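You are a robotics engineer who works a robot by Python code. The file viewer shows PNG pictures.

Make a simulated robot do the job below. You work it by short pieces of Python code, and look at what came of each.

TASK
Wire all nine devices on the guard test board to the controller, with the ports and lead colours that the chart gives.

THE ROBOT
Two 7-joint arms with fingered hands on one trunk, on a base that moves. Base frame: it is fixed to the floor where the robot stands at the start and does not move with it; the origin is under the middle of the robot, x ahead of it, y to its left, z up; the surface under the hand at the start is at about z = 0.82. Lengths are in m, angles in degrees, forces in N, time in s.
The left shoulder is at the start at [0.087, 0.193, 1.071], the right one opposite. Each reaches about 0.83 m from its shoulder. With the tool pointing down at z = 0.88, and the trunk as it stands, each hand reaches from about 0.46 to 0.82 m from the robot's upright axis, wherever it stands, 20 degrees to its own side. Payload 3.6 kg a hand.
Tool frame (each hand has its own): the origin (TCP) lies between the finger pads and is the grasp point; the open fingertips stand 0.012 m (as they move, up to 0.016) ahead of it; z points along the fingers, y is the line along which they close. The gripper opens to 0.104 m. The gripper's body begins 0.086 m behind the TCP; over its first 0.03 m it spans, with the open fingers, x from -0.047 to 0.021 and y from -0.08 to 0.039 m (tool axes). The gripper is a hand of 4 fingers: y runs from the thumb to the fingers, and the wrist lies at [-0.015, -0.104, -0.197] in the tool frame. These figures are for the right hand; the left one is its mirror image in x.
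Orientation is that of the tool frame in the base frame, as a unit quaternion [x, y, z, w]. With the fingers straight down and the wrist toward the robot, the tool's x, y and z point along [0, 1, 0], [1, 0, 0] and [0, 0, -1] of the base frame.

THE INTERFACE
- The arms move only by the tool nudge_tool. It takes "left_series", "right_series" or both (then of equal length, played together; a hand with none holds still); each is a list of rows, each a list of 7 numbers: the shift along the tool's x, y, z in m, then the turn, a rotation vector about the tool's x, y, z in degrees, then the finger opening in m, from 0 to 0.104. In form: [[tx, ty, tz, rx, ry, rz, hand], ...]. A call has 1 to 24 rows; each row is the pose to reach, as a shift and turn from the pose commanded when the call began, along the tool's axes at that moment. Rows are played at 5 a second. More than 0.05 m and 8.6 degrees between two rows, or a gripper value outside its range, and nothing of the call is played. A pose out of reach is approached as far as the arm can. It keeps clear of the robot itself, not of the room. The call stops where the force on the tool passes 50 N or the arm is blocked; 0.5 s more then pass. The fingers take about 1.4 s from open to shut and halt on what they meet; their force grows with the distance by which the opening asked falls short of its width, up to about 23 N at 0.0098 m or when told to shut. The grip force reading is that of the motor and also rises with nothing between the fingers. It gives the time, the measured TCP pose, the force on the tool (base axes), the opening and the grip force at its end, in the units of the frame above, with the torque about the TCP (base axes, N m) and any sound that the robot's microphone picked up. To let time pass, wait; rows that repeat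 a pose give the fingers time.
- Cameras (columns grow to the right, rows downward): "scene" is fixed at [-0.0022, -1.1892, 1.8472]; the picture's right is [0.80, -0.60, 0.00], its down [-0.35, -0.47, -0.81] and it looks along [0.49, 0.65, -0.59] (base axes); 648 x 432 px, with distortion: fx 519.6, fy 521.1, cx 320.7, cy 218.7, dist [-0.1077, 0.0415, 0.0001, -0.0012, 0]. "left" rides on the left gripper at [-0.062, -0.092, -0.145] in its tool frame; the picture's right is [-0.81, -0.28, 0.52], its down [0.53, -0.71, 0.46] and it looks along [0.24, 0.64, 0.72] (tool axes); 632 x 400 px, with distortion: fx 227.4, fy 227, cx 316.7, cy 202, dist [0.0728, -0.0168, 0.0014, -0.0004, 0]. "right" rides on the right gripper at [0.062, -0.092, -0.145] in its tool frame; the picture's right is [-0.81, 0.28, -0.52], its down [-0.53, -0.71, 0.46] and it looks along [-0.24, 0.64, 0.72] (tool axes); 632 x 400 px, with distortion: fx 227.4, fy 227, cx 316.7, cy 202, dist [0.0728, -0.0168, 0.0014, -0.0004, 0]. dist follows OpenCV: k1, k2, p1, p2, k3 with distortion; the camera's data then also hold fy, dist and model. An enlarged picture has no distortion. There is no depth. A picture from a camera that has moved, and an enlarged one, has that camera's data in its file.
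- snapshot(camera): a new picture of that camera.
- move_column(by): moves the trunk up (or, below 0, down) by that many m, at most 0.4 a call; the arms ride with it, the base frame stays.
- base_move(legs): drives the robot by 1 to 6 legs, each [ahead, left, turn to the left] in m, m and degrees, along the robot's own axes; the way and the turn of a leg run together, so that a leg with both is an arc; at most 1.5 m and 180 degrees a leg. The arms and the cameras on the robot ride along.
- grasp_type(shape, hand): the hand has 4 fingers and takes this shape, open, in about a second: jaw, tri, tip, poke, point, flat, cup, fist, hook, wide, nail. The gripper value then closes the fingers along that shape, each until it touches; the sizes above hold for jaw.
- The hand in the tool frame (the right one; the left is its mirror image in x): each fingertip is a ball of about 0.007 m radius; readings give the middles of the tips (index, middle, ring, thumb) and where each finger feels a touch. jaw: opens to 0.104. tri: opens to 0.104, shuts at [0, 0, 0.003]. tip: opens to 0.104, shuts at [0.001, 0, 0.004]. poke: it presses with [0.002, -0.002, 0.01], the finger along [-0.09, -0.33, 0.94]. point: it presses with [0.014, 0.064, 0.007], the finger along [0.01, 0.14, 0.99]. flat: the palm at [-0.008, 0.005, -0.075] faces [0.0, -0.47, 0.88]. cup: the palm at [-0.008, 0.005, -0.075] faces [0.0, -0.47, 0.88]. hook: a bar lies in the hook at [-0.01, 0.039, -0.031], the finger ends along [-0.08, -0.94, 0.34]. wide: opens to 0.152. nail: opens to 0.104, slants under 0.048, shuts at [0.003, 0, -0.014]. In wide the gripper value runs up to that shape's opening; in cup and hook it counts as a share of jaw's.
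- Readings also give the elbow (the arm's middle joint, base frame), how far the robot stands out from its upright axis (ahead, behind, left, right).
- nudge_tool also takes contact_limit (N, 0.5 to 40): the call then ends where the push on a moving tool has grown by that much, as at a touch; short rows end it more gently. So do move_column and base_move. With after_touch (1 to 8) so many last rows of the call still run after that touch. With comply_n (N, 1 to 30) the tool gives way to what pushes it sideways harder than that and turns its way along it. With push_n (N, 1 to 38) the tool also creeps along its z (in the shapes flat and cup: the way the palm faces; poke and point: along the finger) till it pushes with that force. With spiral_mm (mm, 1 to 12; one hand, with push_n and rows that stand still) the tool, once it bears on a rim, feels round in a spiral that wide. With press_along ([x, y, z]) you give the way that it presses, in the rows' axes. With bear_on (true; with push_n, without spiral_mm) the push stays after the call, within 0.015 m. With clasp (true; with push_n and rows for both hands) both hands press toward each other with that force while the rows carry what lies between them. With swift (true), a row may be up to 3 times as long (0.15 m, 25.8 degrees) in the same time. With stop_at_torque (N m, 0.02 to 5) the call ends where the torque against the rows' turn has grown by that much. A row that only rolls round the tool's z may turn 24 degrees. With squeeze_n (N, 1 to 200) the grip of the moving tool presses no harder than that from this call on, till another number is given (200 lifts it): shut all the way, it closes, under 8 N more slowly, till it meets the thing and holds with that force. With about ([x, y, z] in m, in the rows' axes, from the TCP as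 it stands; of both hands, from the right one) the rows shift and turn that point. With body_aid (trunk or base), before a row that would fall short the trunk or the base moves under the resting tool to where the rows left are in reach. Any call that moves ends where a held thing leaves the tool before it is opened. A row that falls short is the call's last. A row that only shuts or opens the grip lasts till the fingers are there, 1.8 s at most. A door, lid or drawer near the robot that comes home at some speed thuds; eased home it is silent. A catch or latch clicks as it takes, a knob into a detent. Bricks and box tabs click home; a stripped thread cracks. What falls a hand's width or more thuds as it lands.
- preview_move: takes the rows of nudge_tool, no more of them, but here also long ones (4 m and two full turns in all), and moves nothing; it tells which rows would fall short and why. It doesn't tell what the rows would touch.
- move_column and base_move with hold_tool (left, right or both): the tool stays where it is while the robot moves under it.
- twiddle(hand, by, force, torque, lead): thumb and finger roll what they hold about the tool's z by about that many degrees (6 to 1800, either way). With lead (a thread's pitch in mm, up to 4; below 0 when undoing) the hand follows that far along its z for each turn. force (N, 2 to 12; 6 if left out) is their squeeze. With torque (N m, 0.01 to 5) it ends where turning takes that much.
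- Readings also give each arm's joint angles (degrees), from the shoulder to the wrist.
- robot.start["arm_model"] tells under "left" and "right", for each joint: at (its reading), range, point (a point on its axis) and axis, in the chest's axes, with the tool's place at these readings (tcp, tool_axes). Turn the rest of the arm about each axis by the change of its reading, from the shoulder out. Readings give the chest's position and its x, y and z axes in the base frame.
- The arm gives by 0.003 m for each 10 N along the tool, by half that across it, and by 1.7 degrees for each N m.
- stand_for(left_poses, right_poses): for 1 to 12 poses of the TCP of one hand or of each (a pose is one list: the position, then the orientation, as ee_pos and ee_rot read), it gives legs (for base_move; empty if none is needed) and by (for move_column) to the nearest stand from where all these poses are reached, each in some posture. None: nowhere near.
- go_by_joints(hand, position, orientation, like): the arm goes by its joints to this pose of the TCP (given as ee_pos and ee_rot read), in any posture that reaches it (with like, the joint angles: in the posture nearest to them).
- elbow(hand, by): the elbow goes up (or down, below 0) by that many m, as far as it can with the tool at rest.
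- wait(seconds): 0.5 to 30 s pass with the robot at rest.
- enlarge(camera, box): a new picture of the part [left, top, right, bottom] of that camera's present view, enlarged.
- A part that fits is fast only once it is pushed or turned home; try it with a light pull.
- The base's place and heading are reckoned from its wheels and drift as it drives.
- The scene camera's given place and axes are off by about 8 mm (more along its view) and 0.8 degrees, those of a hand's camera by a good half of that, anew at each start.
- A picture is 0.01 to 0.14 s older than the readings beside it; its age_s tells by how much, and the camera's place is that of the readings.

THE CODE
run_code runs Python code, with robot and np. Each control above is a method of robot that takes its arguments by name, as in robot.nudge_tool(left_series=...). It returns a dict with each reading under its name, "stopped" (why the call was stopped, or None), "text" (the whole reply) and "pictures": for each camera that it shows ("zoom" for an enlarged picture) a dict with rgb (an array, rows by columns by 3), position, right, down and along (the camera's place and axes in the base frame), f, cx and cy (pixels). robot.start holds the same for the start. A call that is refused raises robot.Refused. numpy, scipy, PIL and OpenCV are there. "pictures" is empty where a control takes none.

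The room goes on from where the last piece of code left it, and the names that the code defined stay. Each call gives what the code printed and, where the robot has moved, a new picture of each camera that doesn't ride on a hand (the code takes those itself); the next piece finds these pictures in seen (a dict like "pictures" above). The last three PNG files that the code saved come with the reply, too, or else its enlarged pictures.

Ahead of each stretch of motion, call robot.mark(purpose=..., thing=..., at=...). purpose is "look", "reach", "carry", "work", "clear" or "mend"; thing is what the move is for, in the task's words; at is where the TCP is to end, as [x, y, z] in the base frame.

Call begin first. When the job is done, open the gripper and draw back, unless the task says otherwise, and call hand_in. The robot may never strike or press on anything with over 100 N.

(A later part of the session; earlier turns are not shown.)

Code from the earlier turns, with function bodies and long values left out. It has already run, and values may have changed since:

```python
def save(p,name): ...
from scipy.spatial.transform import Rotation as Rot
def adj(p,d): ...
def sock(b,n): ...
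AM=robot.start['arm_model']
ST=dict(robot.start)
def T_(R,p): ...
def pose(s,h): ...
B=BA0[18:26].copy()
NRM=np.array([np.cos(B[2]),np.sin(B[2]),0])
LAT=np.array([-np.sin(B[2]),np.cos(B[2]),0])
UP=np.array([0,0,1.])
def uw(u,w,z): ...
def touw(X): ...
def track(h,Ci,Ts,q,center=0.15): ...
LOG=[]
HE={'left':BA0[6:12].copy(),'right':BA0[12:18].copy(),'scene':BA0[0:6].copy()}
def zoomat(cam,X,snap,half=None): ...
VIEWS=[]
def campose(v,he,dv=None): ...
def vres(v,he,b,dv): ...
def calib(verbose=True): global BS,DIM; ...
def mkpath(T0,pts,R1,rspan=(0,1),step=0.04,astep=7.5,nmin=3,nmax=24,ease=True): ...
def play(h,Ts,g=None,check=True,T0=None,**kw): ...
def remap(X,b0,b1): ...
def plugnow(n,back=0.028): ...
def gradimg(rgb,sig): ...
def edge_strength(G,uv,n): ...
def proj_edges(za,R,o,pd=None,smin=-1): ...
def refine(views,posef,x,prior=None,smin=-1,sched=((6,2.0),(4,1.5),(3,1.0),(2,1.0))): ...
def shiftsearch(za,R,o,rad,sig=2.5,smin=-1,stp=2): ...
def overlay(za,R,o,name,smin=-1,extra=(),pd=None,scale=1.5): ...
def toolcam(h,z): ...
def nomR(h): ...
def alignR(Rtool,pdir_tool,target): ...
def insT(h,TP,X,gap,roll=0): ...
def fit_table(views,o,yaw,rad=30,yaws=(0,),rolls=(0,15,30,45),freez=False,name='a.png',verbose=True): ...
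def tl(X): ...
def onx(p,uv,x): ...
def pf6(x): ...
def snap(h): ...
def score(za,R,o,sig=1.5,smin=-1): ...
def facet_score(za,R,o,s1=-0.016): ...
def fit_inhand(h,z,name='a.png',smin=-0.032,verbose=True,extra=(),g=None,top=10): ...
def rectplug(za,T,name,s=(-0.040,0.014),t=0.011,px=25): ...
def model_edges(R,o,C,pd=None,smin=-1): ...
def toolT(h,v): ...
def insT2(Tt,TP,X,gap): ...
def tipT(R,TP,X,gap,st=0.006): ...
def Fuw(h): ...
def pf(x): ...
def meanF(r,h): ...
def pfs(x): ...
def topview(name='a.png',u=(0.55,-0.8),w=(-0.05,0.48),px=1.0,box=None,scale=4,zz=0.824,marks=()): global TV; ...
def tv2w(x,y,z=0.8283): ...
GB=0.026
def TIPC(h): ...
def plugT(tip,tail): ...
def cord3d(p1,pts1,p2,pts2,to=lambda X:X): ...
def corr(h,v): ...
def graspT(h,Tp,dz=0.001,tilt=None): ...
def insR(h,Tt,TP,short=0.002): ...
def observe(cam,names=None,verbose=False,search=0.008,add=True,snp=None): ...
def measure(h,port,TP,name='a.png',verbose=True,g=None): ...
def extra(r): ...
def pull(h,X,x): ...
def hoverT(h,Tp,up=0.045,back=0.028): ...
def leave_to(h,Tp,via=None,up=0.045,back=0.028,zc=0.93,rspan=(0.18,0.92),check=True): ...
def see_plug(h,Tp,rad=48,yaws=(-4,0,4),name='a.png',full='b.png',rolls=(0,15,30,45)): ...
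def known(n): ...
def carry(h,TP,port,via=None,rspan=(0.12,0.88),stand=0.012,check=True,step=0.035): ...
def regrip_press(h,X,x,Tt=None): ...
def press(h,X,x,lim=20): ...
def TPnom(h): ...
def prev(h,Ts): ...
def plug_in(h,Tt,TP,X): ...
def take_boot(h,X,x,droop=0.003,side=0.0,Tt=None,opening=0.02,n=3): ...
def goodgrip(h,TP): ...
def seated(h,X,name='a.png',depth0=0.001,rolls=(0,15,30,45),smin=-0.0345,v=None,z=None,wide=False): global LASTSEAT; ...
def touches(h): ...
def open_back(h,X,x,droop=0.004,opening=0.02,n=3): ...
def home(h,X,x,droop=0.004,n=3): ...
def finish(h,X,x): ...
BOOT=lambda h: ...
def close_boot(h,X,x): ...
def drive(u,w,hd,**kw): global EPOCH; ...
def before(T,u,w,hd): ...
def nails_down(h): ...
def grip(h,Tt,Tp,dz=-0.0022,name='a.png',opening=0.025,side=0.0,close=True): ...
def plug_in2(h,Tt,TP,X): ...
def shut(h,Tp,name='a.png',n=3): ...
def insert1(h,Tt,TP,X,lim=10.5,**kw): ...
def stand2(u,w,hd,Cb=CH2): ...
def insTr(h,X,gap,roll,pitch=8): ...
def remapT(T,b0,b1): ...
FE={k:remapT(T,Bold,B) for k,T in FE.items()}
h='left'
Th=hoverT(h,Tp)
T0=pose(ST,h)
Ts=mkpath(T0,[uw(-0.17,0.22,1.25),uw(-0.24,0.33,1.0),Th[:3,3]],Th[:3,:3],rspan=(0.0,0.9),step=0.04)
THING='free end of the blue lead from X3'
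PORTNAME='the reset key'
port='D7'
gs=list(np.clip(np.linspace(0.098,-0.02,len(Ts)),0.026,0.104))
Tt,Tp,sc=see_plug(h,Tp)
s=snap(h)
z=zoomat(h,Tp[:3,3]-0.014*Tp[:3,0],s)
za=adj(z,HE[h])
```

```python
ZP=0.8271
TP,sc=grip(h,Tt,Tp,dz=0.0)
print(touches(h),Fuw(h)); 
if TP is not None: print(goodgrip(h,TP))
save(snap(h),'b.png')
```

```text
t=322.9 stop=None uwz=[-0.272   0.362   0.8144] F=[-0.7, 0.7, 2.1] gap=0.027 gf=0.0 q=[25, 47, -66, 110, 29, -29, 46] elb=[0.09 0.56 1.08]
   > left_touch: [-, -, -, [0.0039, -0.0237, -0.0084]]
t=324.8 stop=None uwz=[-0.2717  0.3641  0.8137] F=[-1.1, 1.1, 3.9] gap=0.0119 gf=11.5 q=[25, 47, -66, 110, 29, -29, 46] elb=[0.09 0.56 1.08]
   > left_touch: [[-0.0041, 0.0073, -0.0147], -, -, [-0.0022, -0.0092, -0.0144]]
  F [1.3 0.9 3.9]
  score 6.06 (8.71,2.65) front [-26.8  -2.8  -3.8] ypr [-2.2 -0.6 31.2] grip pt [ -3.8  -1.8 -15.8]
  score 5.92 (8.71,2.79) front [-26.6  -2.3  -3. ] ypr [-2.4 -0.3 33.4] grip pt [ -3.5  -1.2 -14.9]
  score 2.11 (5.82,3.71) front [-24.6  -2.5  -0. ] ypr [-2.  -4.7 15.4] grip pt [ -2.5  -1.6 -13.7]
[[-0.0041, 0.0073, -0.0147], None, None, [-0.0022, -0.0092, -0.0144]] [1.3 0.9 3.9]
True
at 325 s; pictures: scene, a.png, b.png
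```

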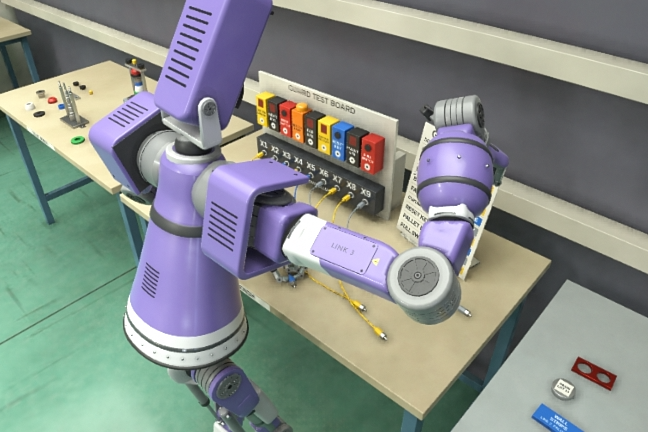

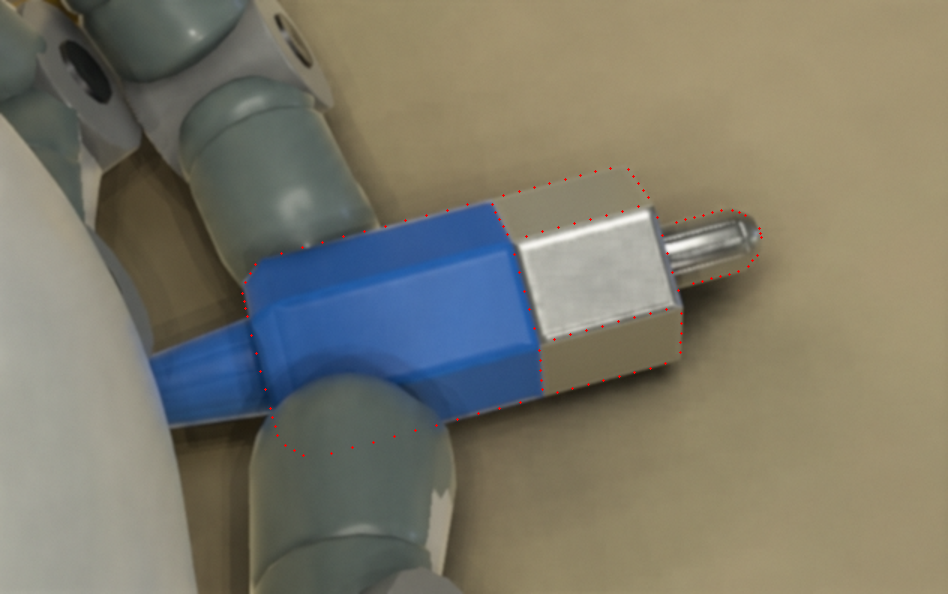

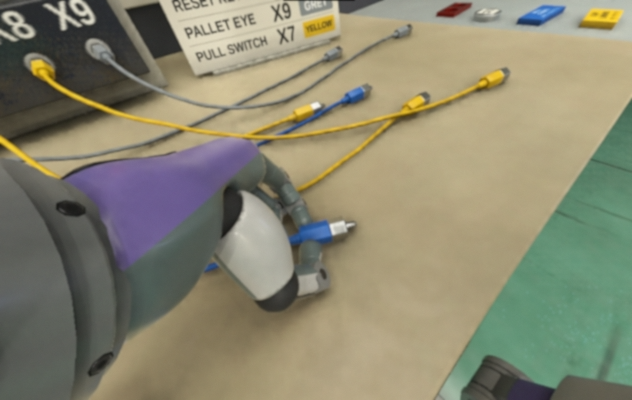

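```python
def chestT():
    return T_(np.array(ST['chest axes']).T,ST['chest position'])
def simq(h,Ts,every=1):
    o=track(h,np.linalg.inv(chestT()),Ts,np.array(ST[h+'_joint angles']),center=0.05)
    for i,(q,e,m) in enumerate(o):
        if i%every==0 or i==len(o)-1: print(i,np.round(q).astype(int),round(e*1000,1),round(m))
print(AM['left']['range'])
def carrypath(h,TP,port,via,rspan,roll=0,stand=0.012,step=0.03):
    X=sock(B,port);Ti=insT(h,TP,X,stand,roll=roll);T0=pose(ST,h)
    return mkpath(T0,via+[Ti[:3,3]],Ti[:3,:3],rspan=rspan,step=step,astep=7),X,Ti
p0=pose(ST,h)[:3,3]
for roll in (0,-12):
    Ti=insT(h,TP,sock(B,port),0.012,roll=roll);p1=Ti[:3,3];print(touw(p1))
    via=[p0+0.05*UP+0.005*NRM,uw(-0.21,0.25,0.97),p1-0.06*NRM]
    Ts,X,Ti=carrypath(h,TP,port,via,(0.08,0.9),roll)
    print(len(Ts));prev(h,Ts);simq(h,Ts,4)
```

```text
[[-66.0, 170.0], [-23.0, 147.0], [-147.0, 147.0], [2.0, 144.0], [-164.0, 164.0], [-115.0, 115.0], [-172.0, 172.0]]
[-0.1182  0.0431  1.0114]
22
  preview: every row is in reach
0 [ 25  48 -65 112  30 -31  46] 0.0 32
4 [ 19  48 -49 126  19 -50  68] 0.0 18
8 [ 17  38 -39 131   5 -74  85] 0.0 13
12 [ 21  21 -32 125 -10 -95  90] 0.0 19
16 [  28   -1  -19  107  -35 -100   89] 0.0 15
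20 [ 48  -8 -10  75 -43 -96 102] 0.0 15
21 [ 49  -8 -10  72 -42 -96 103] 0.0 15
[-0.1215  0.0431  1.0114]
22
  preview: every row is in reach
0 [ 25  48 -65 112  30 -31  46] 0.0 32
4 [ 20  49 -49 125  22 -49  68] 0.0 19
8 [ 18  41 -38 130  13 -71  87] 0.0 14
12 [ 24  27 -32 125   3 -93  99] 0.0 19
16 [  32    9  -22  109  -14 -106  101] 0.0 9
20 [  49   -4   -9   79  -28 -100  104] 0.0 15
21 [ 50  -5  -8  76 -29 -98 104] 0.0 17
at 325 s; pictures: scene
```

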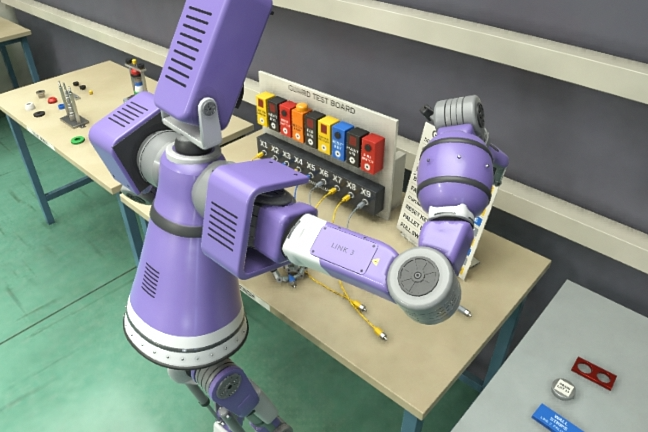

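```python
m=-1
def carry2(h,TP,port,via,rspan,roll=0,stand=0.012,step=0.03,check=True):
    Ts,X,Ti=carrypath(h,TP,port,via,rspan,roll,stand,step)
    robot.mark(purpose='carry',thing=THING+' to '+PORTNAME,at=[float(v) for v in Ti[:3,3]+0.02*NRM])
    r=play(h,Ts,0.0,check=check);return X
Ti=insT(h,TP,sock(B,port),0.012);p1=Ti[:3,3]
X=carry2(h,TP,port,[p0+0.05*UP+0.005*NRM,uw(-0.21,0.25,0.97),p1-0.06*NRM],(0.08,0.9))
print(touches(h),Fuw(h))
save(snap(h),'b.png')
Tt,TP=measure(h,port,TP,g=[0.003*m,-0.002,-0.016])
```

```text
t=329.6 stop=None uwz=[-0.1192  0.0414  1.0103] F=[0.7, -0.4, -0.5] gap=0.0106 gf=11.8 q=[55, 5, -31, 72, -20, -103, 116] elb=[-0.11  0.39  1.11]
   > left_touch: [[-0.0036, 0.0074, -0.0123], -, -, [-0.0023, -0.0092, -0.0116]]
[[-0.0036, 0.0074, -0.0123], None, None, [-0.0023, -0.0092, -0.0116]] [-0.5 -0.6 -0.5]
  score 3.53 (8.97,5.44) front [-27.8  -2.2  -4. ] ypr [-0.9  6.4 28.9] grip pt [ -3.4  -1.8 -13.1]
  score 2.30 (8.25,5.95) front [-28.   -2.9  -4.9] ypr [-0.7  6.3 44.5] grip pt [ -3.7  -2.6 -14. ]
  score -0.66 (5.87,6.53) front [-29.3  -3.4  -6.4] ypr [-9.1  8.   1.3] grip pt [ -5.    0.7 -14.7]
 sockets ['D2', 'D3', 'D4', 'D5', 'D6', 'D7', 'D8'] dv [ 0.81 -4.58  2.47  0.03  0.01 -0.1 ] cost 11.6
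 tip-socket uwz mm [2.05 7.29 2.15] axis lat,up deg [1.3 7.2]
at 330 s; pictures: scene, b.png, a.png
```

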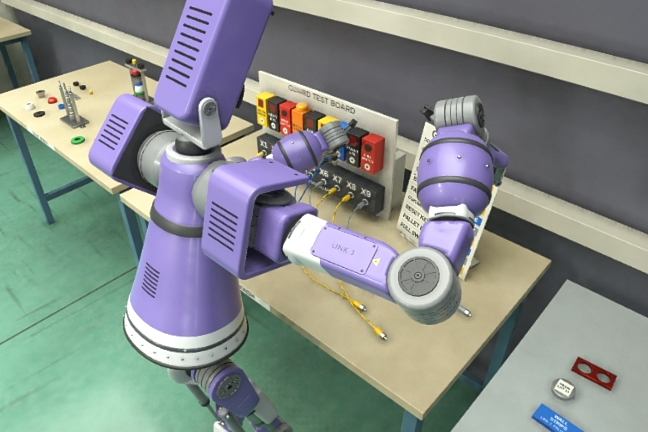

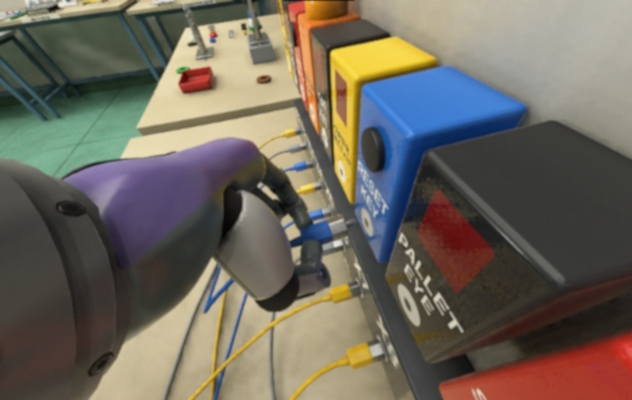

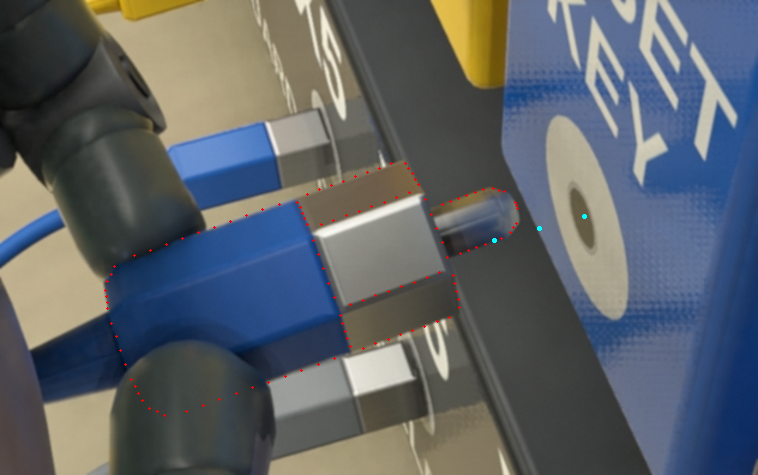

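```python
Bold=B.copy();calib();print(B,Bold)
FE={k:remapT(T,Bold,B) for k,T in FE.items()}
Tt,TP=measure(h,port,TP,g=[0.003*m,-0.0012,-0.014]);VIEWS.pop()
X=sock(B,port);print(ST['left_fingertips'],insR(h,Tt,TP)[1:])
```

```text
cost 59.1 n 786 max 2.7
scene [-6.96  4.45  1.65 -0.46  0.06  0.42] +- [2.79 1.96 1.8  0.05 0.1  0.07]
left [ 0.55  2.55 -2.57  0.28 -0.29  0.57] +- [0.84 0.72 1.05 0.06 0.06 0.07]
right [-0.91 -4.16  0.93  0.06 -0.11  0.38] +- [0.32 0.88 0.96 0.03 0.05 0.05]
dim [0.06   0.8966 1.0266] [0.0001 0.0013 0.0013] EP0 [0.8942 0.057  0.1715] EP [0.8949 0.0559 0.1702] [0.001  0.001  0.0021]
last dv [array([ 0.66, -0.31, -0.67,  0.01,  0.14,  0.03]), array([ 0.05, -1.62,  0.42,  0.02,  0.01, -0.02])]
[0.8949 0.0559 0.1702 0.06   0.8966 1.0266 0.     0.    ] [0.8946 0.0591 0.1723 0.0601 0.897  1.0272 0.     0.    ]
  score 3.47 (8.90,5.43) front [-28.8  -1.8  -2.9] ypr [-1.   6.5 29.1] grip pt [ -4.4  -1.3 -12. ]
  score 3.38 (8.84,5.46) front [-28.7  -1.4  -2.2] ypr [-1.4  7.2 29.1] grip pt [ -4.2  -0.7 -11. ]
  score 2.30 (8.24,5.93) front [-29.1  -2.6  -4.1] ypr [-0.9  6.6 45.1] grip pt [ -4.8  -2.2 -13.1]
 sockets ['D2', 'D3', 'D4', 'D5', 'D6', 'D7', 'D8'] dv [ 0.05 -1.6   0.41  0.02  0.01 -0.02] cost 2.6
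 tip-socket uwz mm [2.27 7.16 1.81] axis lat,up deg [1.2 7.1]
[[-0.0039, 0.0112, -0.0139], [0.0087, -0.0034, -0.0576], [0.0249, -0.0048, -0.0653], [-0.0028, -0.014, -0.0149]] (np.float64(0.0), np.float64(0.016307050581962558))
at 330 s; pictures: a.png
```

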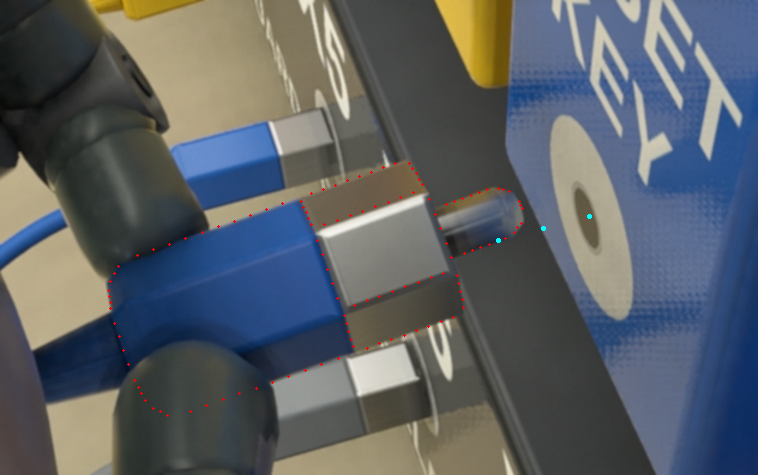

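```python
r=insert1(h,Tt,TP,X,lim=4.5)
print(touches(h))
roll=np.degrees(Rot.from_matrix((Tt@TP)[:3,:3]).as_euler('ZYX')[2])
x=seated(h,X,depth0=0.0055,rolls=(roll,roll-8),name='c.png')
```

```text
t=332.1 stop=stopped in row 10 (left hand): the force on the tool changed by as much as was asked; the commanded pose now lies on the row's line, as far along as the tool got uwz=[-0.1193  0.0324  1.0124] F=[0.3, -0.9, 0.0] gap=0.0089 gf=12.1 q=[60, 2, -30, 62, -18, -104, 111] elb=[-0.12  0.37  1.13]
   > left_touch: [[-0.002, 0.0073, -0.0103], -, -, [-0.0053, -0.0084, -0.01]]
   > stopped in row 10 (left hand): the force on the tool changed by as much as was asked; the commanded pose now lies on the row's line, as far along as the tool got
  lean 0.0 F [-0.9 -0.1  0. ]
[[-0.002, 0.0073, -0.0103], None, None, [-0.0053, -0.0084, -0.01]]
 seat: score 2.1 gap 6.03 mm, offs [ 0. -0.], yaw/pitch/roll [-1.2  5.  21.4] ['D6', 'D8']
at 332 s; pictures: scene, c.png
```

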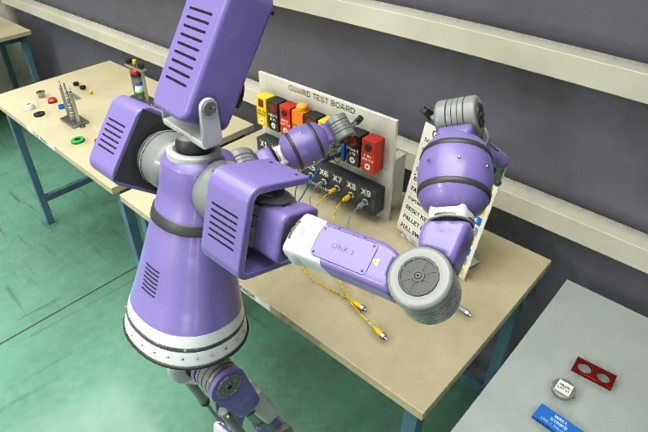

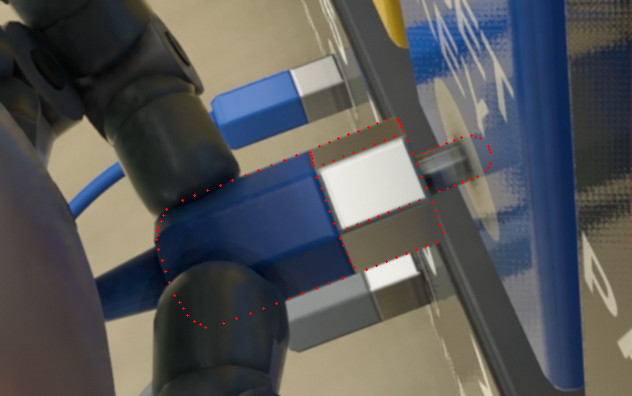

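```python
s=snap(h);z=zoomat(h,X-0.02*NRM,s);save(z,'b.png')
Tpl,Tt_=LASTSEAT;TPs=np.linalg.inv(Tt_)@Tpl
print('from seat: front',np.round(TPs[:3,3]*1000,1),'grip pt',np.round((TPs[:3,3]-GB*TPs[:3,0])*1000,1))
TP2,sc=fit_inhand(h,z,smin=-0.0345,g=[-0.004,-0.001,-0.009],name='a.png')
print(ST['left_fingertips'],touches(h))
for L in LOG:
    if 'right_touch' in L.get('text','') and L['right_grasp_force']>3:
        t=[l for l in L['text'].split('\n') if l.startswith('right_touch')][0]
        print(L['clock'],L['right_finger_gap'],L['right_grasp_force'],L['right_contact_force'],t[12:])
```

```text
from seat: front [-28.1  -1.4  -2.8] grip pt [-3.1 -0.4 -9.9]
  score 2.14 (7.48,5.34) front [-26.8   0.1  -0.7] ypr [ 0.2  7.2 21.2] grip pt [-2.3  0.  -9.5]
  score 2.09 (7.46,5.37) front [-27.3  -0.5  -1.5] ypr [-0.8  8.5 21.2] grip pt [-2.6 -0.2 -9.7]
  score 2.06 (7.56,5.50) front [-27.7  -1.   -2.2] ypr [-1.3  9.3 21.3] grip pt [ -2.9  -0.4 -10.1]
[[-0.0028, 0.0119, -0.013], [0.0087, -0.0034, -0.0576], [0.0249, -0.0048, -0.0653], [-0.0026, -0.0131, -0.0154]] [[-0.002, 0.0073, -0.0103], None, None, [-0.0053, -0.0084, -0.01]]
43.6 0.0106 23.1 [-0.3, -0.2, 4.2]  [[0.0006, 0.0074, 0.0067], -, -, [0.0012, -0.0042, 0.0021]]
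57.5 0.0131 11.9 [-0.5, -0.6, 1.5]  [[0.0035, 0.0082, -0.0145], -, -, [0.0016, -0.0104, -0.014]]
60.3 0.0105 11.5 [0.3, 0.4, -0.2]  [[0.0041, 0.007, -0.0155], -, -, [0.0023, -0.0081, -0.0147]]
61.4 0.0105 11.9 [-0.6, -0.8, 0.8]  [[0.0033, 0.0064, -0.0166], -, -, [0.0021, -0.0094, -0.0138]]
63.5 0.0099 11.9 [-3.3, -0.6, -1.5]  [[0.0033, 0.0073, -0.0147], -, -, [0.0024, -0.0075, -0.0138]]
65.8 0.0087 11.9 [-6.2, -2.1, -0.1]  [[0.004, 0.0054, -0.0139], -, -, [0.0036, -0.0076, -0.0155]]
67.4 0.0082 5.3 [-1.8, 0.3, 1.0]  [[0.0044, 0.0056, -0.0141], -, -, [0.003, -0.0086, -0.0142]]
68.8 0.0089 11.6 [3.1, 1.2, 0.6]  [[0.0042, 0.006, -0.0142], -, -, [0.0047, -0.009, -0.0142]]
72.6 0.01 23.0 [-1.8, -1.0, 0.3]  [[0.0011, 0.0074, -0.0104], -, -, [0.002, -0.0085, -0.0108]]
74.5 0.0098 23.3 [-13.0, -3.3, 0.2]  [[0.0, 0.0071, -0.0103], -, -, [0.0005, -0.0087, -0.011]]
78.4 0.0036 5.9 [-1.0, -1.2, 0.7]  [[0.0059, 0.0054, -0.0081], -, -, [0.0028, -0.0023, -0.0103]]
80.7 0.0023 12.3 [-6.0, -0.7, 0.8]  [[0.0046, 0.0054, -0.0082], -, -, [0.0031, -0.0033, -0.0098]]
81.9 0.0015 5.1 [1.4, -0.4, 1.3]  [[0.0073, 0.0037, -0.0063], -, -, [0.0035, -0.0033, -0.0085]]
89.9 0.013 4.9 [0.5, -0.1, 2.0]  [[0.0016, 0.0086, -0.0125], -, -, [0.001, -0.0088, -0.0137]]
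90.8 0.0124 4.1 [-1.7, -0.7, 4.8]  [[0.002, 0.0083, -0.0121], -, -, [0.0017, -0.0093, -0.0115]]
93.7 0.0117 8.6 [0.1, -0.8, 3.8]  [[0.0042, 0.0078, -0.0144], -, -, [0.0004, -0.0098, -0.0119]]
97.8 0.0101 5.5 [0.6, 0.6, -1.0]  [[0.0036, 0.0063, -0.0151], -, -, [0.0016, -0.0096, -0.0141]]
100.8 0.0091 11.8 [-3.3, -1.2, -1.2]  [[0.0029, 0.0062, -0.0141], -, -, [0.002, -0.0081, -0.0125]]
102.4 0.0081 21.8 [-3.3, -1.1, -0.9]  [[0.0037, 0.0066, -0.0127], -, -, [0.0022, -0.008, -0.0137]]
105.4 0.001 6.9 [-0.6, -0.7, 1.1]  [[0.0076, 0.0022, -0.0072], -, -, [0.0029, -0.0063, -0.0105]]
107.3 0.0 12.0 [-6.8, -1.6, 2.2]  [[0.005, 0.0016, -0.0078], -, -, [0.0024, -0.0056, -0.0071]]
108.3 0.0 21.5 [1.8, 1.3, -0.1]  [[0.0058, 0.0014, -0.007], -, -, [0.0046, -0.0049, -0.0084]]
115.8 0.0108 7.0 [-0.2, 0.0, 1.8]  [[0.0034, 0.0064, -0.0145], -, -, [0.0027, -0.0095, -0.0127]]
119.7 0.0089 5.6 [-0.4, -0.1, -0.4]  [[0.0038, 0.0062, -0.0147], -, -, [0.003, -0.009, -0.0129]]
122.6 0.0088 21.2 [-4.5, 0.2, -1.0]  [[0.0038, 0.0058, -0.0127], -, -, [0.003, -0.0076, -0.0126]]
125.5 0.0014 12.1 [-0.1, -0.5, 0.0]  [[0.0, 0.0038, -0.0059], -, -, [-0.0002, -0.0018, -0.007]]
129.4 0.0024 12.3 [-0.1, -0.7, 0.1]  [[0.0051, 0.002, -0.0141], -, -, [0.003, -0.0049, -0.0148]]
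131.5 0.0018 11.9 [-6.5, -2.3, 0.1]  [[0.0055, 0.0017, -0.0138], -, -, [0.0019, -0.0052, -0.0147]]
132.2 0.0003 22.8 [6.2, -0.1, 0.0]  [[0.0047, 0.0012, -0.0136], -, -, [0.0033, -0.0051, -0.0152]]
139.8 0.0141 6.4 [0.3, 0.0, 2.2]  [[0.002, 0.0111, -0.011], [-0.0117, 0.0001, -0.0242], -, [0.0011, -0.0119, -0.011]]
143.5 0.01 5.4 [-0.5, -0.1, -0.3]  [[0.0038, 0.0066, -0.0156], -, -, [0.0034, -0.0082, -0.0132]]
146.3 0.0084 21.6 [-0.9, 0.6, -0.5]  [[0.004, 0.0066, -0.0126], -, -, [0.0049, -0.0088, -0.0122]]
149.9 0.0023 12.1 [-7.1, -6.2, -0.1]  [[0.0132, 0.0026, -0.0104], -, -, [0.0059, -0.0054, -0.015]]
151.9 0.0025 12.0 [-7.6, -2.4, 1.2]  [[0.0119, 0.0009, -0.0124], -, -, [0.0054, -0.0067, -0.0165]]
152.9 0.0 22.9 [6.9, 0.2, 0.1]  [[0.0071, -0.0003, -0.0157], -, -, [0.0065, -0.006, -0.0158]]
161.2 0.011 7.6 [-1.5, -0.2, 1.7]  [[0.0046, 0.0065, -0.0148], -, -, [0.0018, -0.0099, -0.0128]]
165.3 0.0088 5.6 [-0.7, 0.5, -1.1]  [[0.0037, 0.0059, -0.0145], -, -, [0.0027, -0.0088, -0.0126]]
168.1 0.0086 21.4 [-5.2, -1.9, 0.2]  [[0.0041, 0.0056, -0.0133], -, -, [0.0016, -0.008, -0.0142]]
171.1 0.0005 12.3 [-1.5, -1.3, 0.0]  [[0.0035, 0.0011, -0.0132], -, -, [0.0032, -0.0054, -0.0144]]
173.2 0.0009 12.2 [-5.6, -4.5, 1.0]  [[0.004, 0.002, -0.0129], -, -, [0.0013, -0.0051, -0.015]]
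173.9 0.0002 23.2 [5.8, -0.1, 0.1]  [[0.0061, 0.001, -0.0122], -, -, [0.0033, -0.0044, -0.0131]]
183.0 0.0142 4.7 [1.8, -0.5, 2.4]  [[-0.0005, 0.0109, -0.0103], [-0.0094, 0.0148, -0.0267], -, [0.0023, -0.0109, -0.0119]]
187.5 0.0097 5.6 [0.2, -0.8, -0.5]  [[0.0041, 0.0067, -0.0151], -, -, [0.0027, -0.0077, -0.0141]]
190.3 0.008 21.3 [-2.2, -1.9, -0.1]  [[0.0044, 0.0071, -0.0128], -, -, [0.0029, -0.0075, -0.0135]]
194.2 0.0029 6.4 [-0.2, -0.9, 0.0]  [[0.005, 0.0048, -0.0084], -, -, [0.0033, -0.002, -0.0103]]
196.1 0.0019 12.5 [-6.2, -0.5, 1.3]  [[0.0029, 0.0051, -0.008], -, -, [0.0072, -0.0028, -0.0077]]
199.3 0.0007 12.3 [-2.9, -1.4, 0.1]  [[0.0076, 0.0009, -0.0098], -, -, [0.0042, -0.0047, -0.0125]]
201.4 0.0012 12.1 [-6.8, -0.3, 0.5]  [[0.0044, 0.0011, -0.0122], -, -, [0.0025, -0.0064, -0.0129]]
202.2 0.0002 23.2 [6.5, 0.6, -0.7]  [[0.0055, 0.001, -0.011], -, -, [0.004, -0.0049, -0.0115]]
218.8 0.0103 12.0 [-2.5, -0.7, 3.8]  [[0.0031, 0.0067, -0.013], -, -, [0.0032, -0.01, -0.0122]]
222.8 0.0101 12.1 [0.0, -1.6, 5.8]  [[0.0029, 0.0068, -0.0119], -, -, [0.0016, -0.0104, -0.0122]]
225.6 0.0137 9.2 [-0.9, 0.0, 3.9]  [[0.0005, 0.0111, -0.0104], -, -, [0.001, -0.012, -0.011]]
229.7 0.0104 5.5 [0.4, 0.3, 0.4]  [[0.0024, 0.0072, -0.013], -, -, [0.0034, -0.0084, -0.012]]
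231.9 0.0092 11.3 [-1.7, -1.3, -2.1]  [[0.0064, 0.0065, -0.0078], -, -, [0.0052, -0.0091, -0.0087]]
233.6 0.0081 21.0 [-5.0, -0.4, -1.4]  [[0.0011, 0.0062, -0.0087], -, -, [0.0016, -0.0093, -0.0097]]
236.6 0.0028 12.0 [-1.7, -0.6, 0.1]  [[0.0056, 0.0012, -0.0143], -, -, [0.0023, -0.0049, -0.0157]]
238.9 0.0028 12.4 [-5.9, 0.1, 0.9]  [[0.0047, 0.0013, -0.0151], -, -, [0.002, -0.0051, -0.0163]]
239.9 0.0 22.6 [5.4, -0.3, 1.1]  [[0.0056, 0.0012, -0.0142], -, -, [0.0038, -0.0051, -0.0157]]
247.8 0.0156 3.8 [1.7, -0.4, 3.0]  [[-0.001, 0.0127, -0.0094], [-0.0084, 0.0164, -0.0264], -, [0.0011, -0.0133, -0.0116]]
248.7 0.0108 10.1 [-0.2, 0.1, 4.2]  [[0.0044, 0.0066, -0.0147], -, -, [0.0009, -0.0111, -0.0123]]
252.4 0.0098 5.3 [-0.6, -0.3, 0.2]  [[0.0039, 0.0063, -0.0154], -, -, [0.0027, -0.0091, -0.0133]]
255.0 0.0086 21.1 [-6.6, -2.2, -1.0]  [[0.0044, 0.007, -0.0144], -, -, [0.0028, -0.0078, -0.014]]
258.0 0.0029 12.4 [-0.9, -0.9, -0.2]  [[0.0049, 0.0009, -0.0126], -, -, [0.0026, -0.0048, -0.0155]]
260.0 0.0014 12.6 [-6.1, -1.1, 0.4]  [[0.0034, 0.0008, -0.0127], -, -, [0.0018, -0.0053, -0.0151]]
260.8 0.0001 22.9 [7.9, 0.7, 0.2]  [[0.004, 0.001, -0.0129], -, -, [0.0032, -0.0052, -0.0142]]
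269.9 0.0132 6.6 [0.9, -0.3, 0.0]  [[0.0031, 0.0074, -0.0135], -, -, [0.0018, -0.01, -0.0137]]
274.8 0.0094 5.5 [-0.1, -0.6, -0.5]  [[0.003, 0.0068, -0.0135], -, -, [0.004, -0.0088, -0.0116]]
277.2 0.0087 10.7 [-1.5, -0.5, 0.4]  [[0.0035, 0.0075, -0.013], -, -, [0.0049, -0.0088, -0.0093]]
278.8 0.0088 20.6 [-4.0, -0.6, -1.1]  [[0.0034, 0.0056, -0.0145], -, -, [0.0046, -0.0095, -0.0116]]
281.7 0.0029 11.5 [-0.6, -1.0, -0.3]  [[0.0052, 0.002, -0.014], -, -, [0.004, -0.0051, -0.0147]]
283.7 0.0028 11.4 [-5.4, -1.6, 0.7]  [[0.0049, 0.0001, -0.0132], -, -, [0.0016, -0.0044, -0.0146]]
284.5 0.0 22.3 [8.1, 0.3, -0.4]  [[0.0053, 0.0009, -0.0136], -, -, [0.0023, -0.0045, -0.0149]]
at 332 s; pictures: b.png, a.png
```

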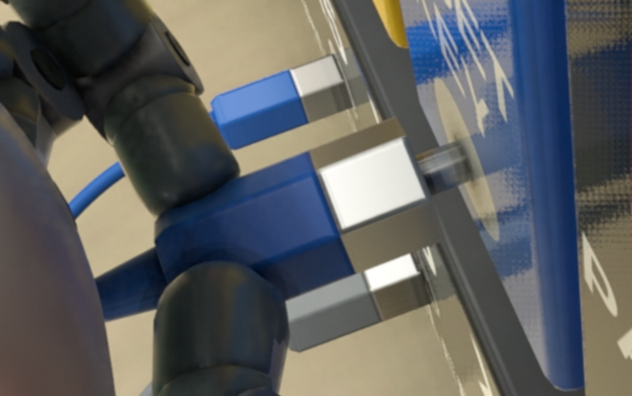

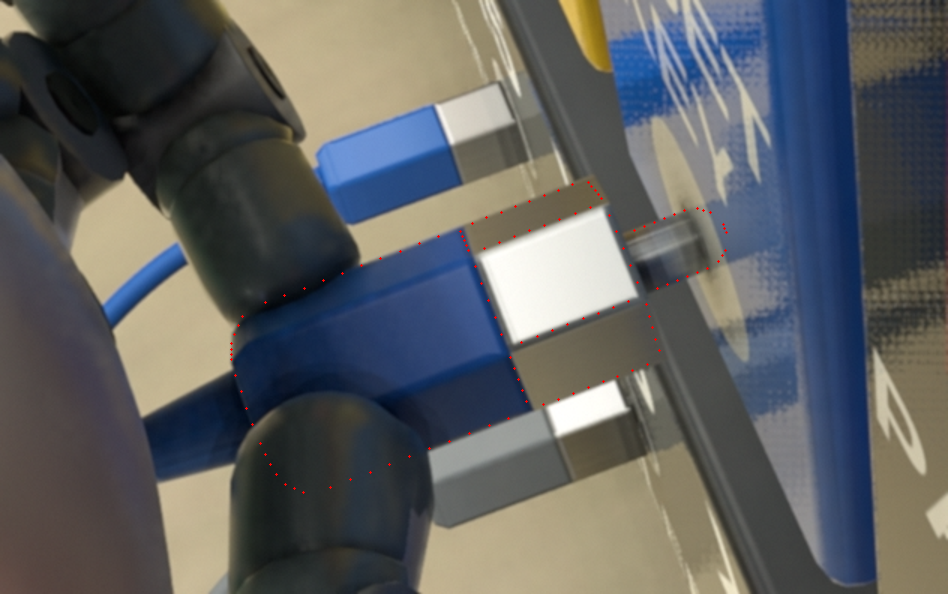

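```python
def stage2(h,X,x,lim=10.5):
    e=UP*np.clip(x[2]*0.032,-0.003,0.003)*0.8+LAT*np.clip(x[1]*0.032,-0.003,0.003)*0.8
    T0=pose(ST,h);Ts=[T_(T0[:3,:3],T0[:3,3]+NRM*k+e*min(1,k/0.003)) for k in (0.0015,0.0035,0.0055,0.007,0.008)]
    r=play(h,Ts,0.0,check=False,contact_limit=max(5,lim-Fuw(h)[1]),squeeze_n=21);print('  F',Fuw(h))
    return seated(h,X,depth0=0.0045,rolls=(np.degrees(x[3]),np.degrees(x[3])-8),name='c.png')
x=stage2(h,X,x)
```

```text
t=333.8 stop=stopped in row 5 (left hand): the force on the tool changed by as much as was asked; the commanded pose now lies on the row's line, as far along as the tool got uwz=[-0.118   0.0273  1.0144] F=[-2.9, -0.7, -1.1] gap=0.0075 gf=21.0 q=[62, 2, -30, 60, -18, -103, 111] elb=[-0.12  0.37  1.14]
   > left_touch: [[-0.0033, 0.0067, -0.0094], -, -, [-0.0033, -0.0092, -0.0098]]
   > stopped in row 5 (left hand): the force on the tool changed by as much as was asked; the commanded pose now lies on the row's line, as far along as the tool got
  F [-0.2  3.  -1.1]
 seat: score 2.4 gap 3.91 mm, offs [-0.1 -0.1], yaw/pitch/roll [-3.3  4.7 20.9] ['D8']
at 334 s; pictures: scene, c.png
```

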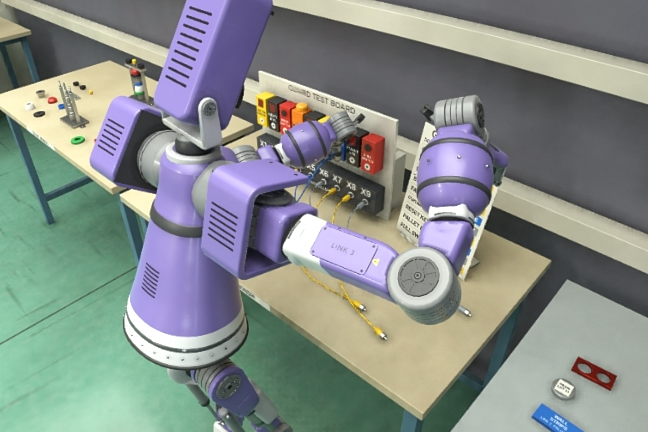

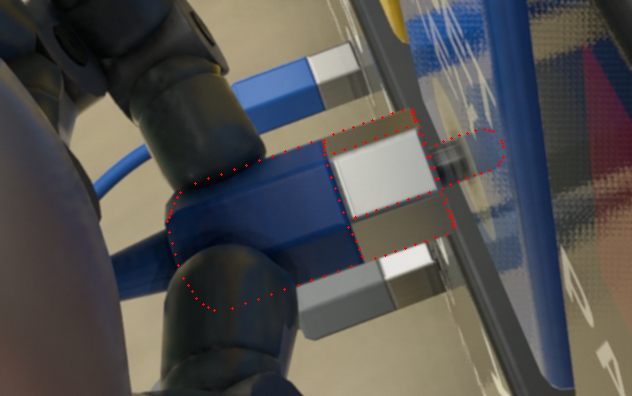

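```python
robot.mark(purpose='work',thing='press '+THING+' home in '+PORTNAME,at=[float(v) for v in X-0.037*NRM-0.015*UP])
open_back(h,X,x,0.004,n=3)
x=seated(h,X,depth0=x[0],rolls=(np.degrees(x[3]),),name='a.png')
Tpl,Tt=LASTSEAT;bt=Tpl[:3,3]-0.0432*Tpl[:3,0];print('boot in tool',np.round((np.linalg.inv(Tt)@np.r_[bt,1])[:3]*1000,1),ST['left_fingertips'])
save(snap(h),'b.png')
```

```text
t=335.3 stop=None uwz=[-0.1185  0.0433  1.0075] F=[-0.5, -0.3, -0.8] gap=0.0202 gf=0.0 q=[54, 5, -30, 72, -20, -104, 113] elb=[-0.1   0.4   1.11]
 seat: score 1.8 gap 4.12 mm, offs [-0.2  0. ], yaw/pitch/roll [-2.7  7.2 22.9] ['D2', 'D3', 'D4', 'D5', 'D6', 'D7', 'D8']
boot in tool [ -2.4   0.8 -12.4] [[-0.0019, 0.0179, -0.0132], [0.0081, -0.0037, -0.0477], [0.0245, -0.0073, -0.0561], [-0.0016, -0.0175, -0.0144]]
at 335 s; pictures: scene, a.png, b.png
```

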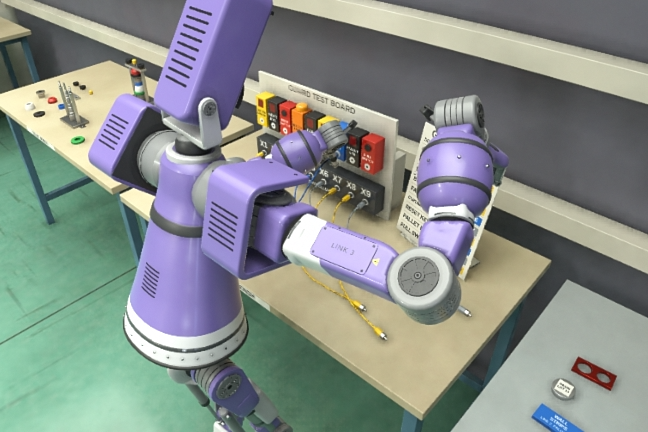

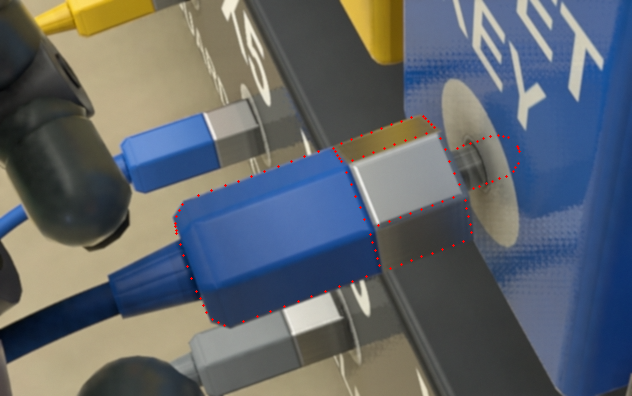

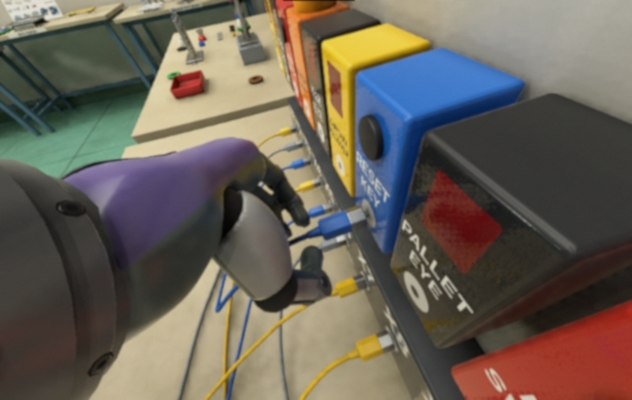

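```python
close_boot(h,X,x);tc=touches(h)
x=seated(h,X,depth0=x[0],rolls=(np.degrees(x[3]),),name='b.png')
cz=np.mean([t[2] for t in (tc[0],tc[3]) if t is not None] or [0]);print(cz,ST['left_finger_gap'],ST['left_fingertips'])
Tpl,Tt=LASTSEAT;bt=Tpl[:3,3]-0.0432*Tpl[:3,0];print('boot in tool',np.round((np.linalg.inv(Tt)@np.r_[bt,1])[:3]*1000,1))
```

```text
boot from tips uwz [ 2.3 -0.9 -3.4]
t=337.1 stop=None uwz=[-0.1158  0.0435  1.0031] F=[-0.3, -0.4, 0.2] gap=0.0006 gf=8.5 q=[54, 5, -30, 72, -19, -103, 113] elb=[-0.1   0.39  1.1 ]
   > left_touch: [[-0.0072, -0.0003, -0.0155], -, -, [-0.005, -0.0054, -0.0172]]
  F [-0.3  0.4  0.2]
 seat: score 2.4 gap 4.19 mm, offs [-0.1  0. ], yaw/pitch/roll [-3.1  6.  24.9] ['D5', 'D6', 'D7', 'D8']
-0.01635 0.0006 [[-0.0039, 0.0049, -0.0143], [0.0081, -0.0044, -0.0528], [0.0251, -0.0073, -0.0605], [-0.0025, -0.0105, -0.0159]]
boot in tool [ -3.2  -1.2 -17.3]
at 337 s; pictures: scene, b.png
```

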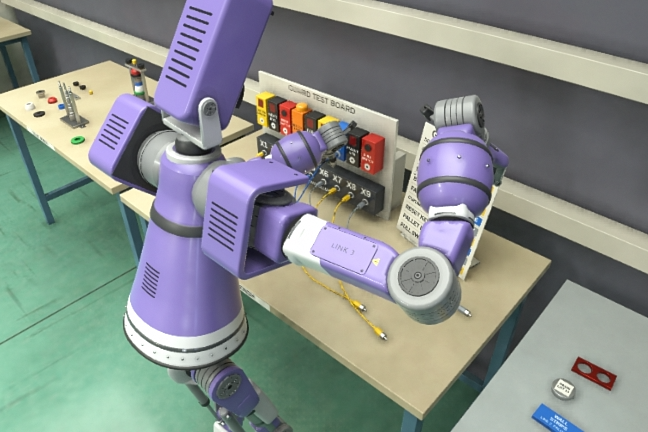

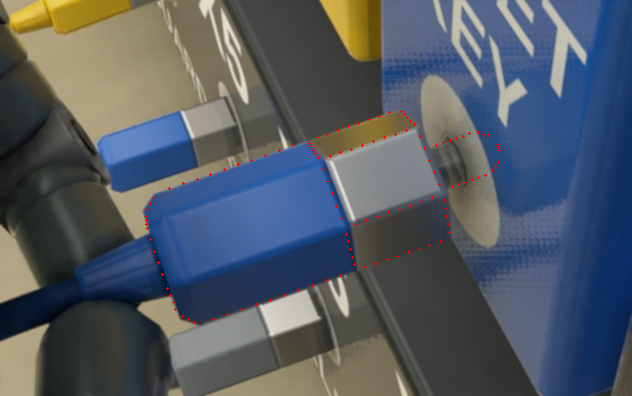

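```python
x,ok=finish(h,X,x);print(ok)
```

```text
boot off axis 2.5 -4.9 boot in tool [ -5.2  -1.3 -16.6]
t=339.2 stop=stopped in row 8 (left hand): the force on the tool changed by as much as was asked; the commanded pose now lies on the row's line, as far along as the tool got uwz=[-0.118   0.039   1.0033] F=[-6.3, -1.1, 0.4] gap=0.0009 gf=12.1 q=[56, 4, -30, 69, -20, -102, 113] elb=[-0.11  0.39  1.11]
   > left_touch: [[-0.0123, 0.0038, -0.0141], -, -, [-0.005, -0.0053, -0.019]]
   > heard: snap
   > stopped in row 8 (left hand): the force on the tool changed by as much as was asked; the commanded pose now lies on the row's line, as far along as the tool got
  F [-0.   6.4  0.4] moved 4.5
 seat: score 1.1 gap -0.03 mm, offs [-0.1 -0.1], yaw/pitch/roll [-1.6  1.4 24.2] ['D3', 'D4', 'D5', 'D6', 'D8']
t=340.3 stop=None uwz=[-0.1159  0.0408  1.0032] F=[9.0, 1.1, 0.5] gap=0.0001 gf=23.2 q=[55, 4, -30, 71, -20, -103, 113] elb=[-0.1   0.39  1.11]
   > left_touch: [[-0.0063, 0.001, -0.0167], -, -, [-0.006, -0.0037, -0.0176]]
  pull [-0.4 -9.1  0.5]
 seat: score 1.2 gap 0.29 mm, offs [-0.  -0.1], yaw/pitch/roll [-2.8  3.1 24.2] ['D2', 'D3', 'D4', 'D5', 'D6', 'D8']
True
at 340 s; pictures: scene, a.png, c.png
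```

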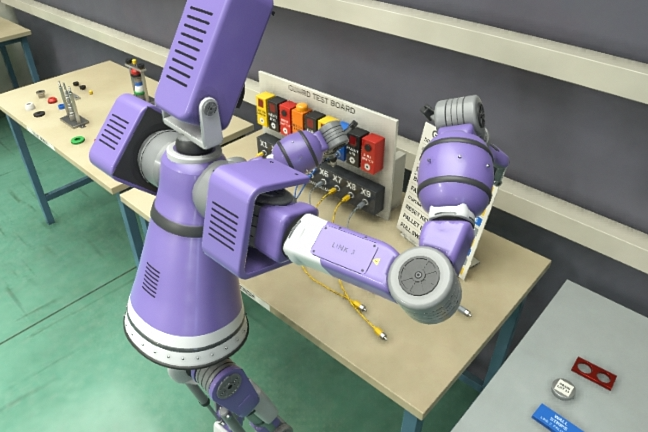

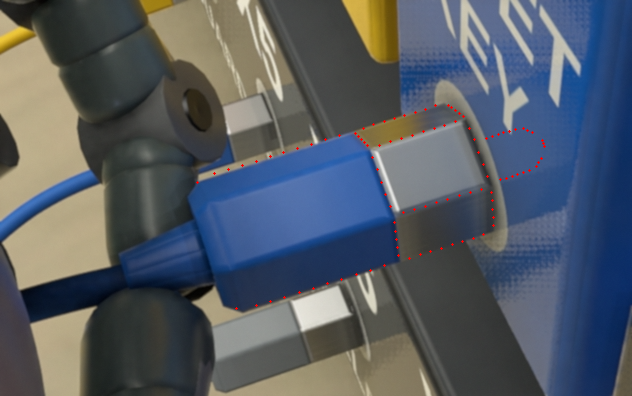

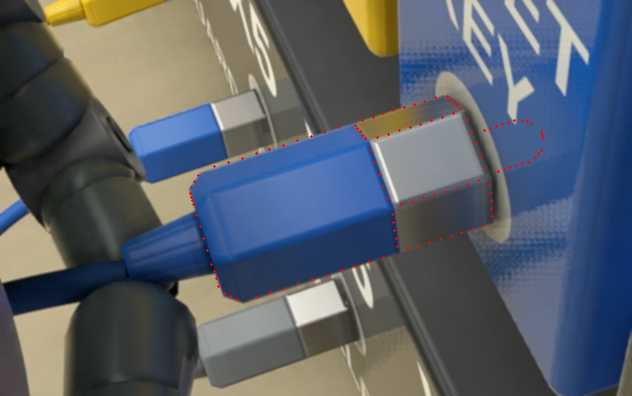

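```python
THING='free end of the yellow lead from X8';PORTNAME='the curtain receiver';port='D6'
Tp=FE['y2'];p0=pose(ST,h)[:3,3]
r=leave_to(h,Tp,via=[p0+0.05*UP-0.012*NRM,uw(-0.27,0.17,1.08),uw(-0.5,0.32,0.94)],rspan=(0.12,0.92))
Tt,Tp,sc=see_plug(h,Tp)
```

```text
t=346.7 stop=None uwz=[-0.5456  0.3529  0.8593] F=[0.5, -0.2, -1.4] gap=0.0258 gf=0.1 q=[27, -1, -70, 92, -6, -60, 72] elb=[-0.15  0.53  1.01]
  plug score 9.52 uwz [-0.5932  0.3552  0.8271] ypr [-92.   -0.   25.9] moved [ 3.2  1.9 -0. ]
  sockets [] [0. 0. 0. 0. 0. 0.]
at 347 s; pictures: scene, b.png, a.png
```

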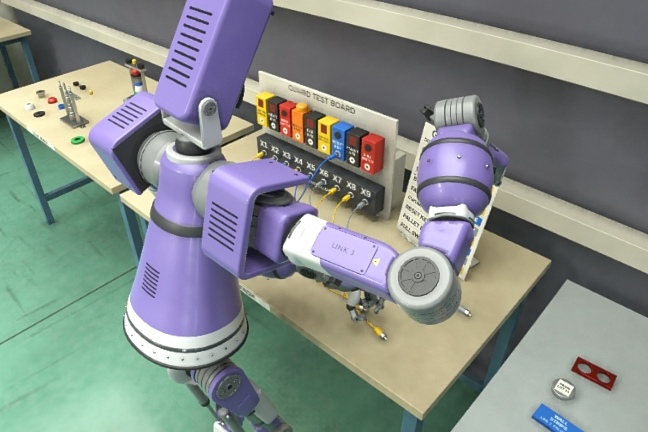

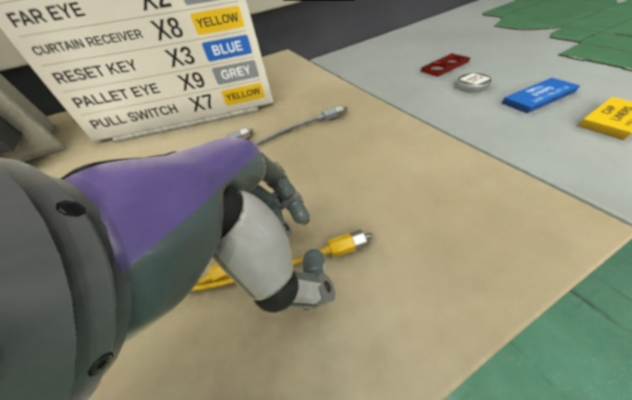

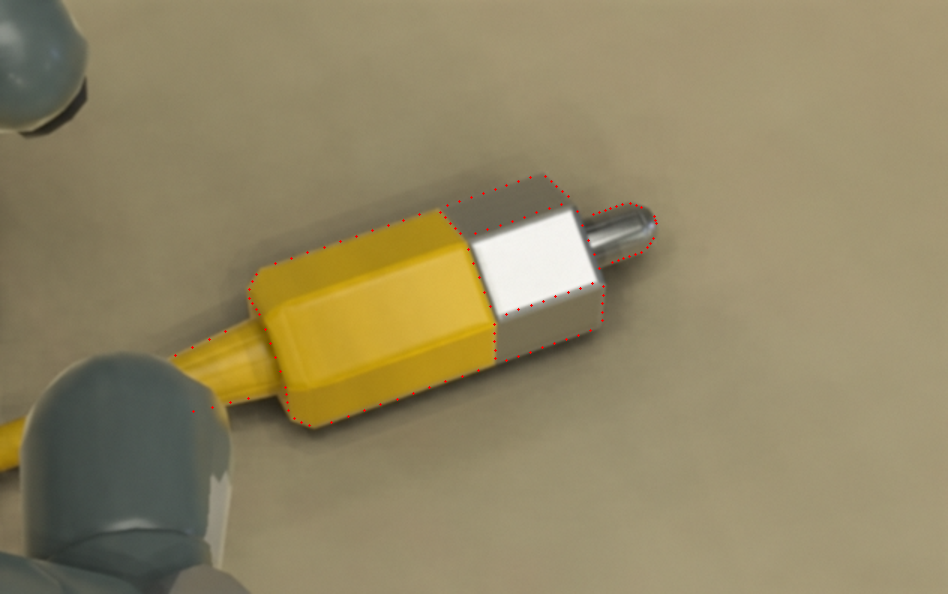

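```python
TP,sc=grip(h,Tt,Tp,dz=-0.0003)
print(touches(h),Fuw(h),ST['left_fingertips']); 
if TP is not None: print(goodgrip(h,TP))
```

```text
t=348.5 stop=None uwz=[-0.5731  0.351   0.8146] F=[0.8, -0.6, 2.0] gap=0.0257 gf=0.2 q=[36, -5, -84, 77, -7, -53, 91] elb=[-0.17  0.49  1.03]
   > left_touch: [-, [0.011, 0.0005, -0.0236], -, [0.0016, -0.0223, -0.0067]]
t=349.7 stop=None uwz=[-0.5731  0.3509  0.8132] F=[0.5, 0.3, 1.4] gap=0.0118 gf=12.0 q=[36, -5, -84, 77, -7, -52, 91] elb=[-0.17  0.49  1.03]
   > left_touch: [[-0.0044, 0.007, -0.0164], -, -, [-0.0024, -0.0111, -0.0128]]
  F [ 0.2 -0.5  1.4]
  score 5.90 (8.96,3.06) front [-25.9  -3.5  -4.5] ypr [ -1.2   0.3 -17. ] grip pt [ -2.7  -3.  -16.2]
  score 5.64 (9.00,3.36) front [-25.8  -3.   -3.8] ypr [ -1.4   0.9 -19.3] grip pt [ -2.5  -2.4 -15.3]
[[-0.0044, 0.007, -0.0164], None, None, [-0.0024, -0.0111, -0.0128]] [ 0.2 -0.5  1.4] [[-0.0042, 0.0105, -0.0144], [0.0093, -0.0039, -0.0498], [0.0253, -0.007, -0.0573], [-0.0026, -0.0148, -0.016]]
True
at 350 s; pictures: scene, a.png
```

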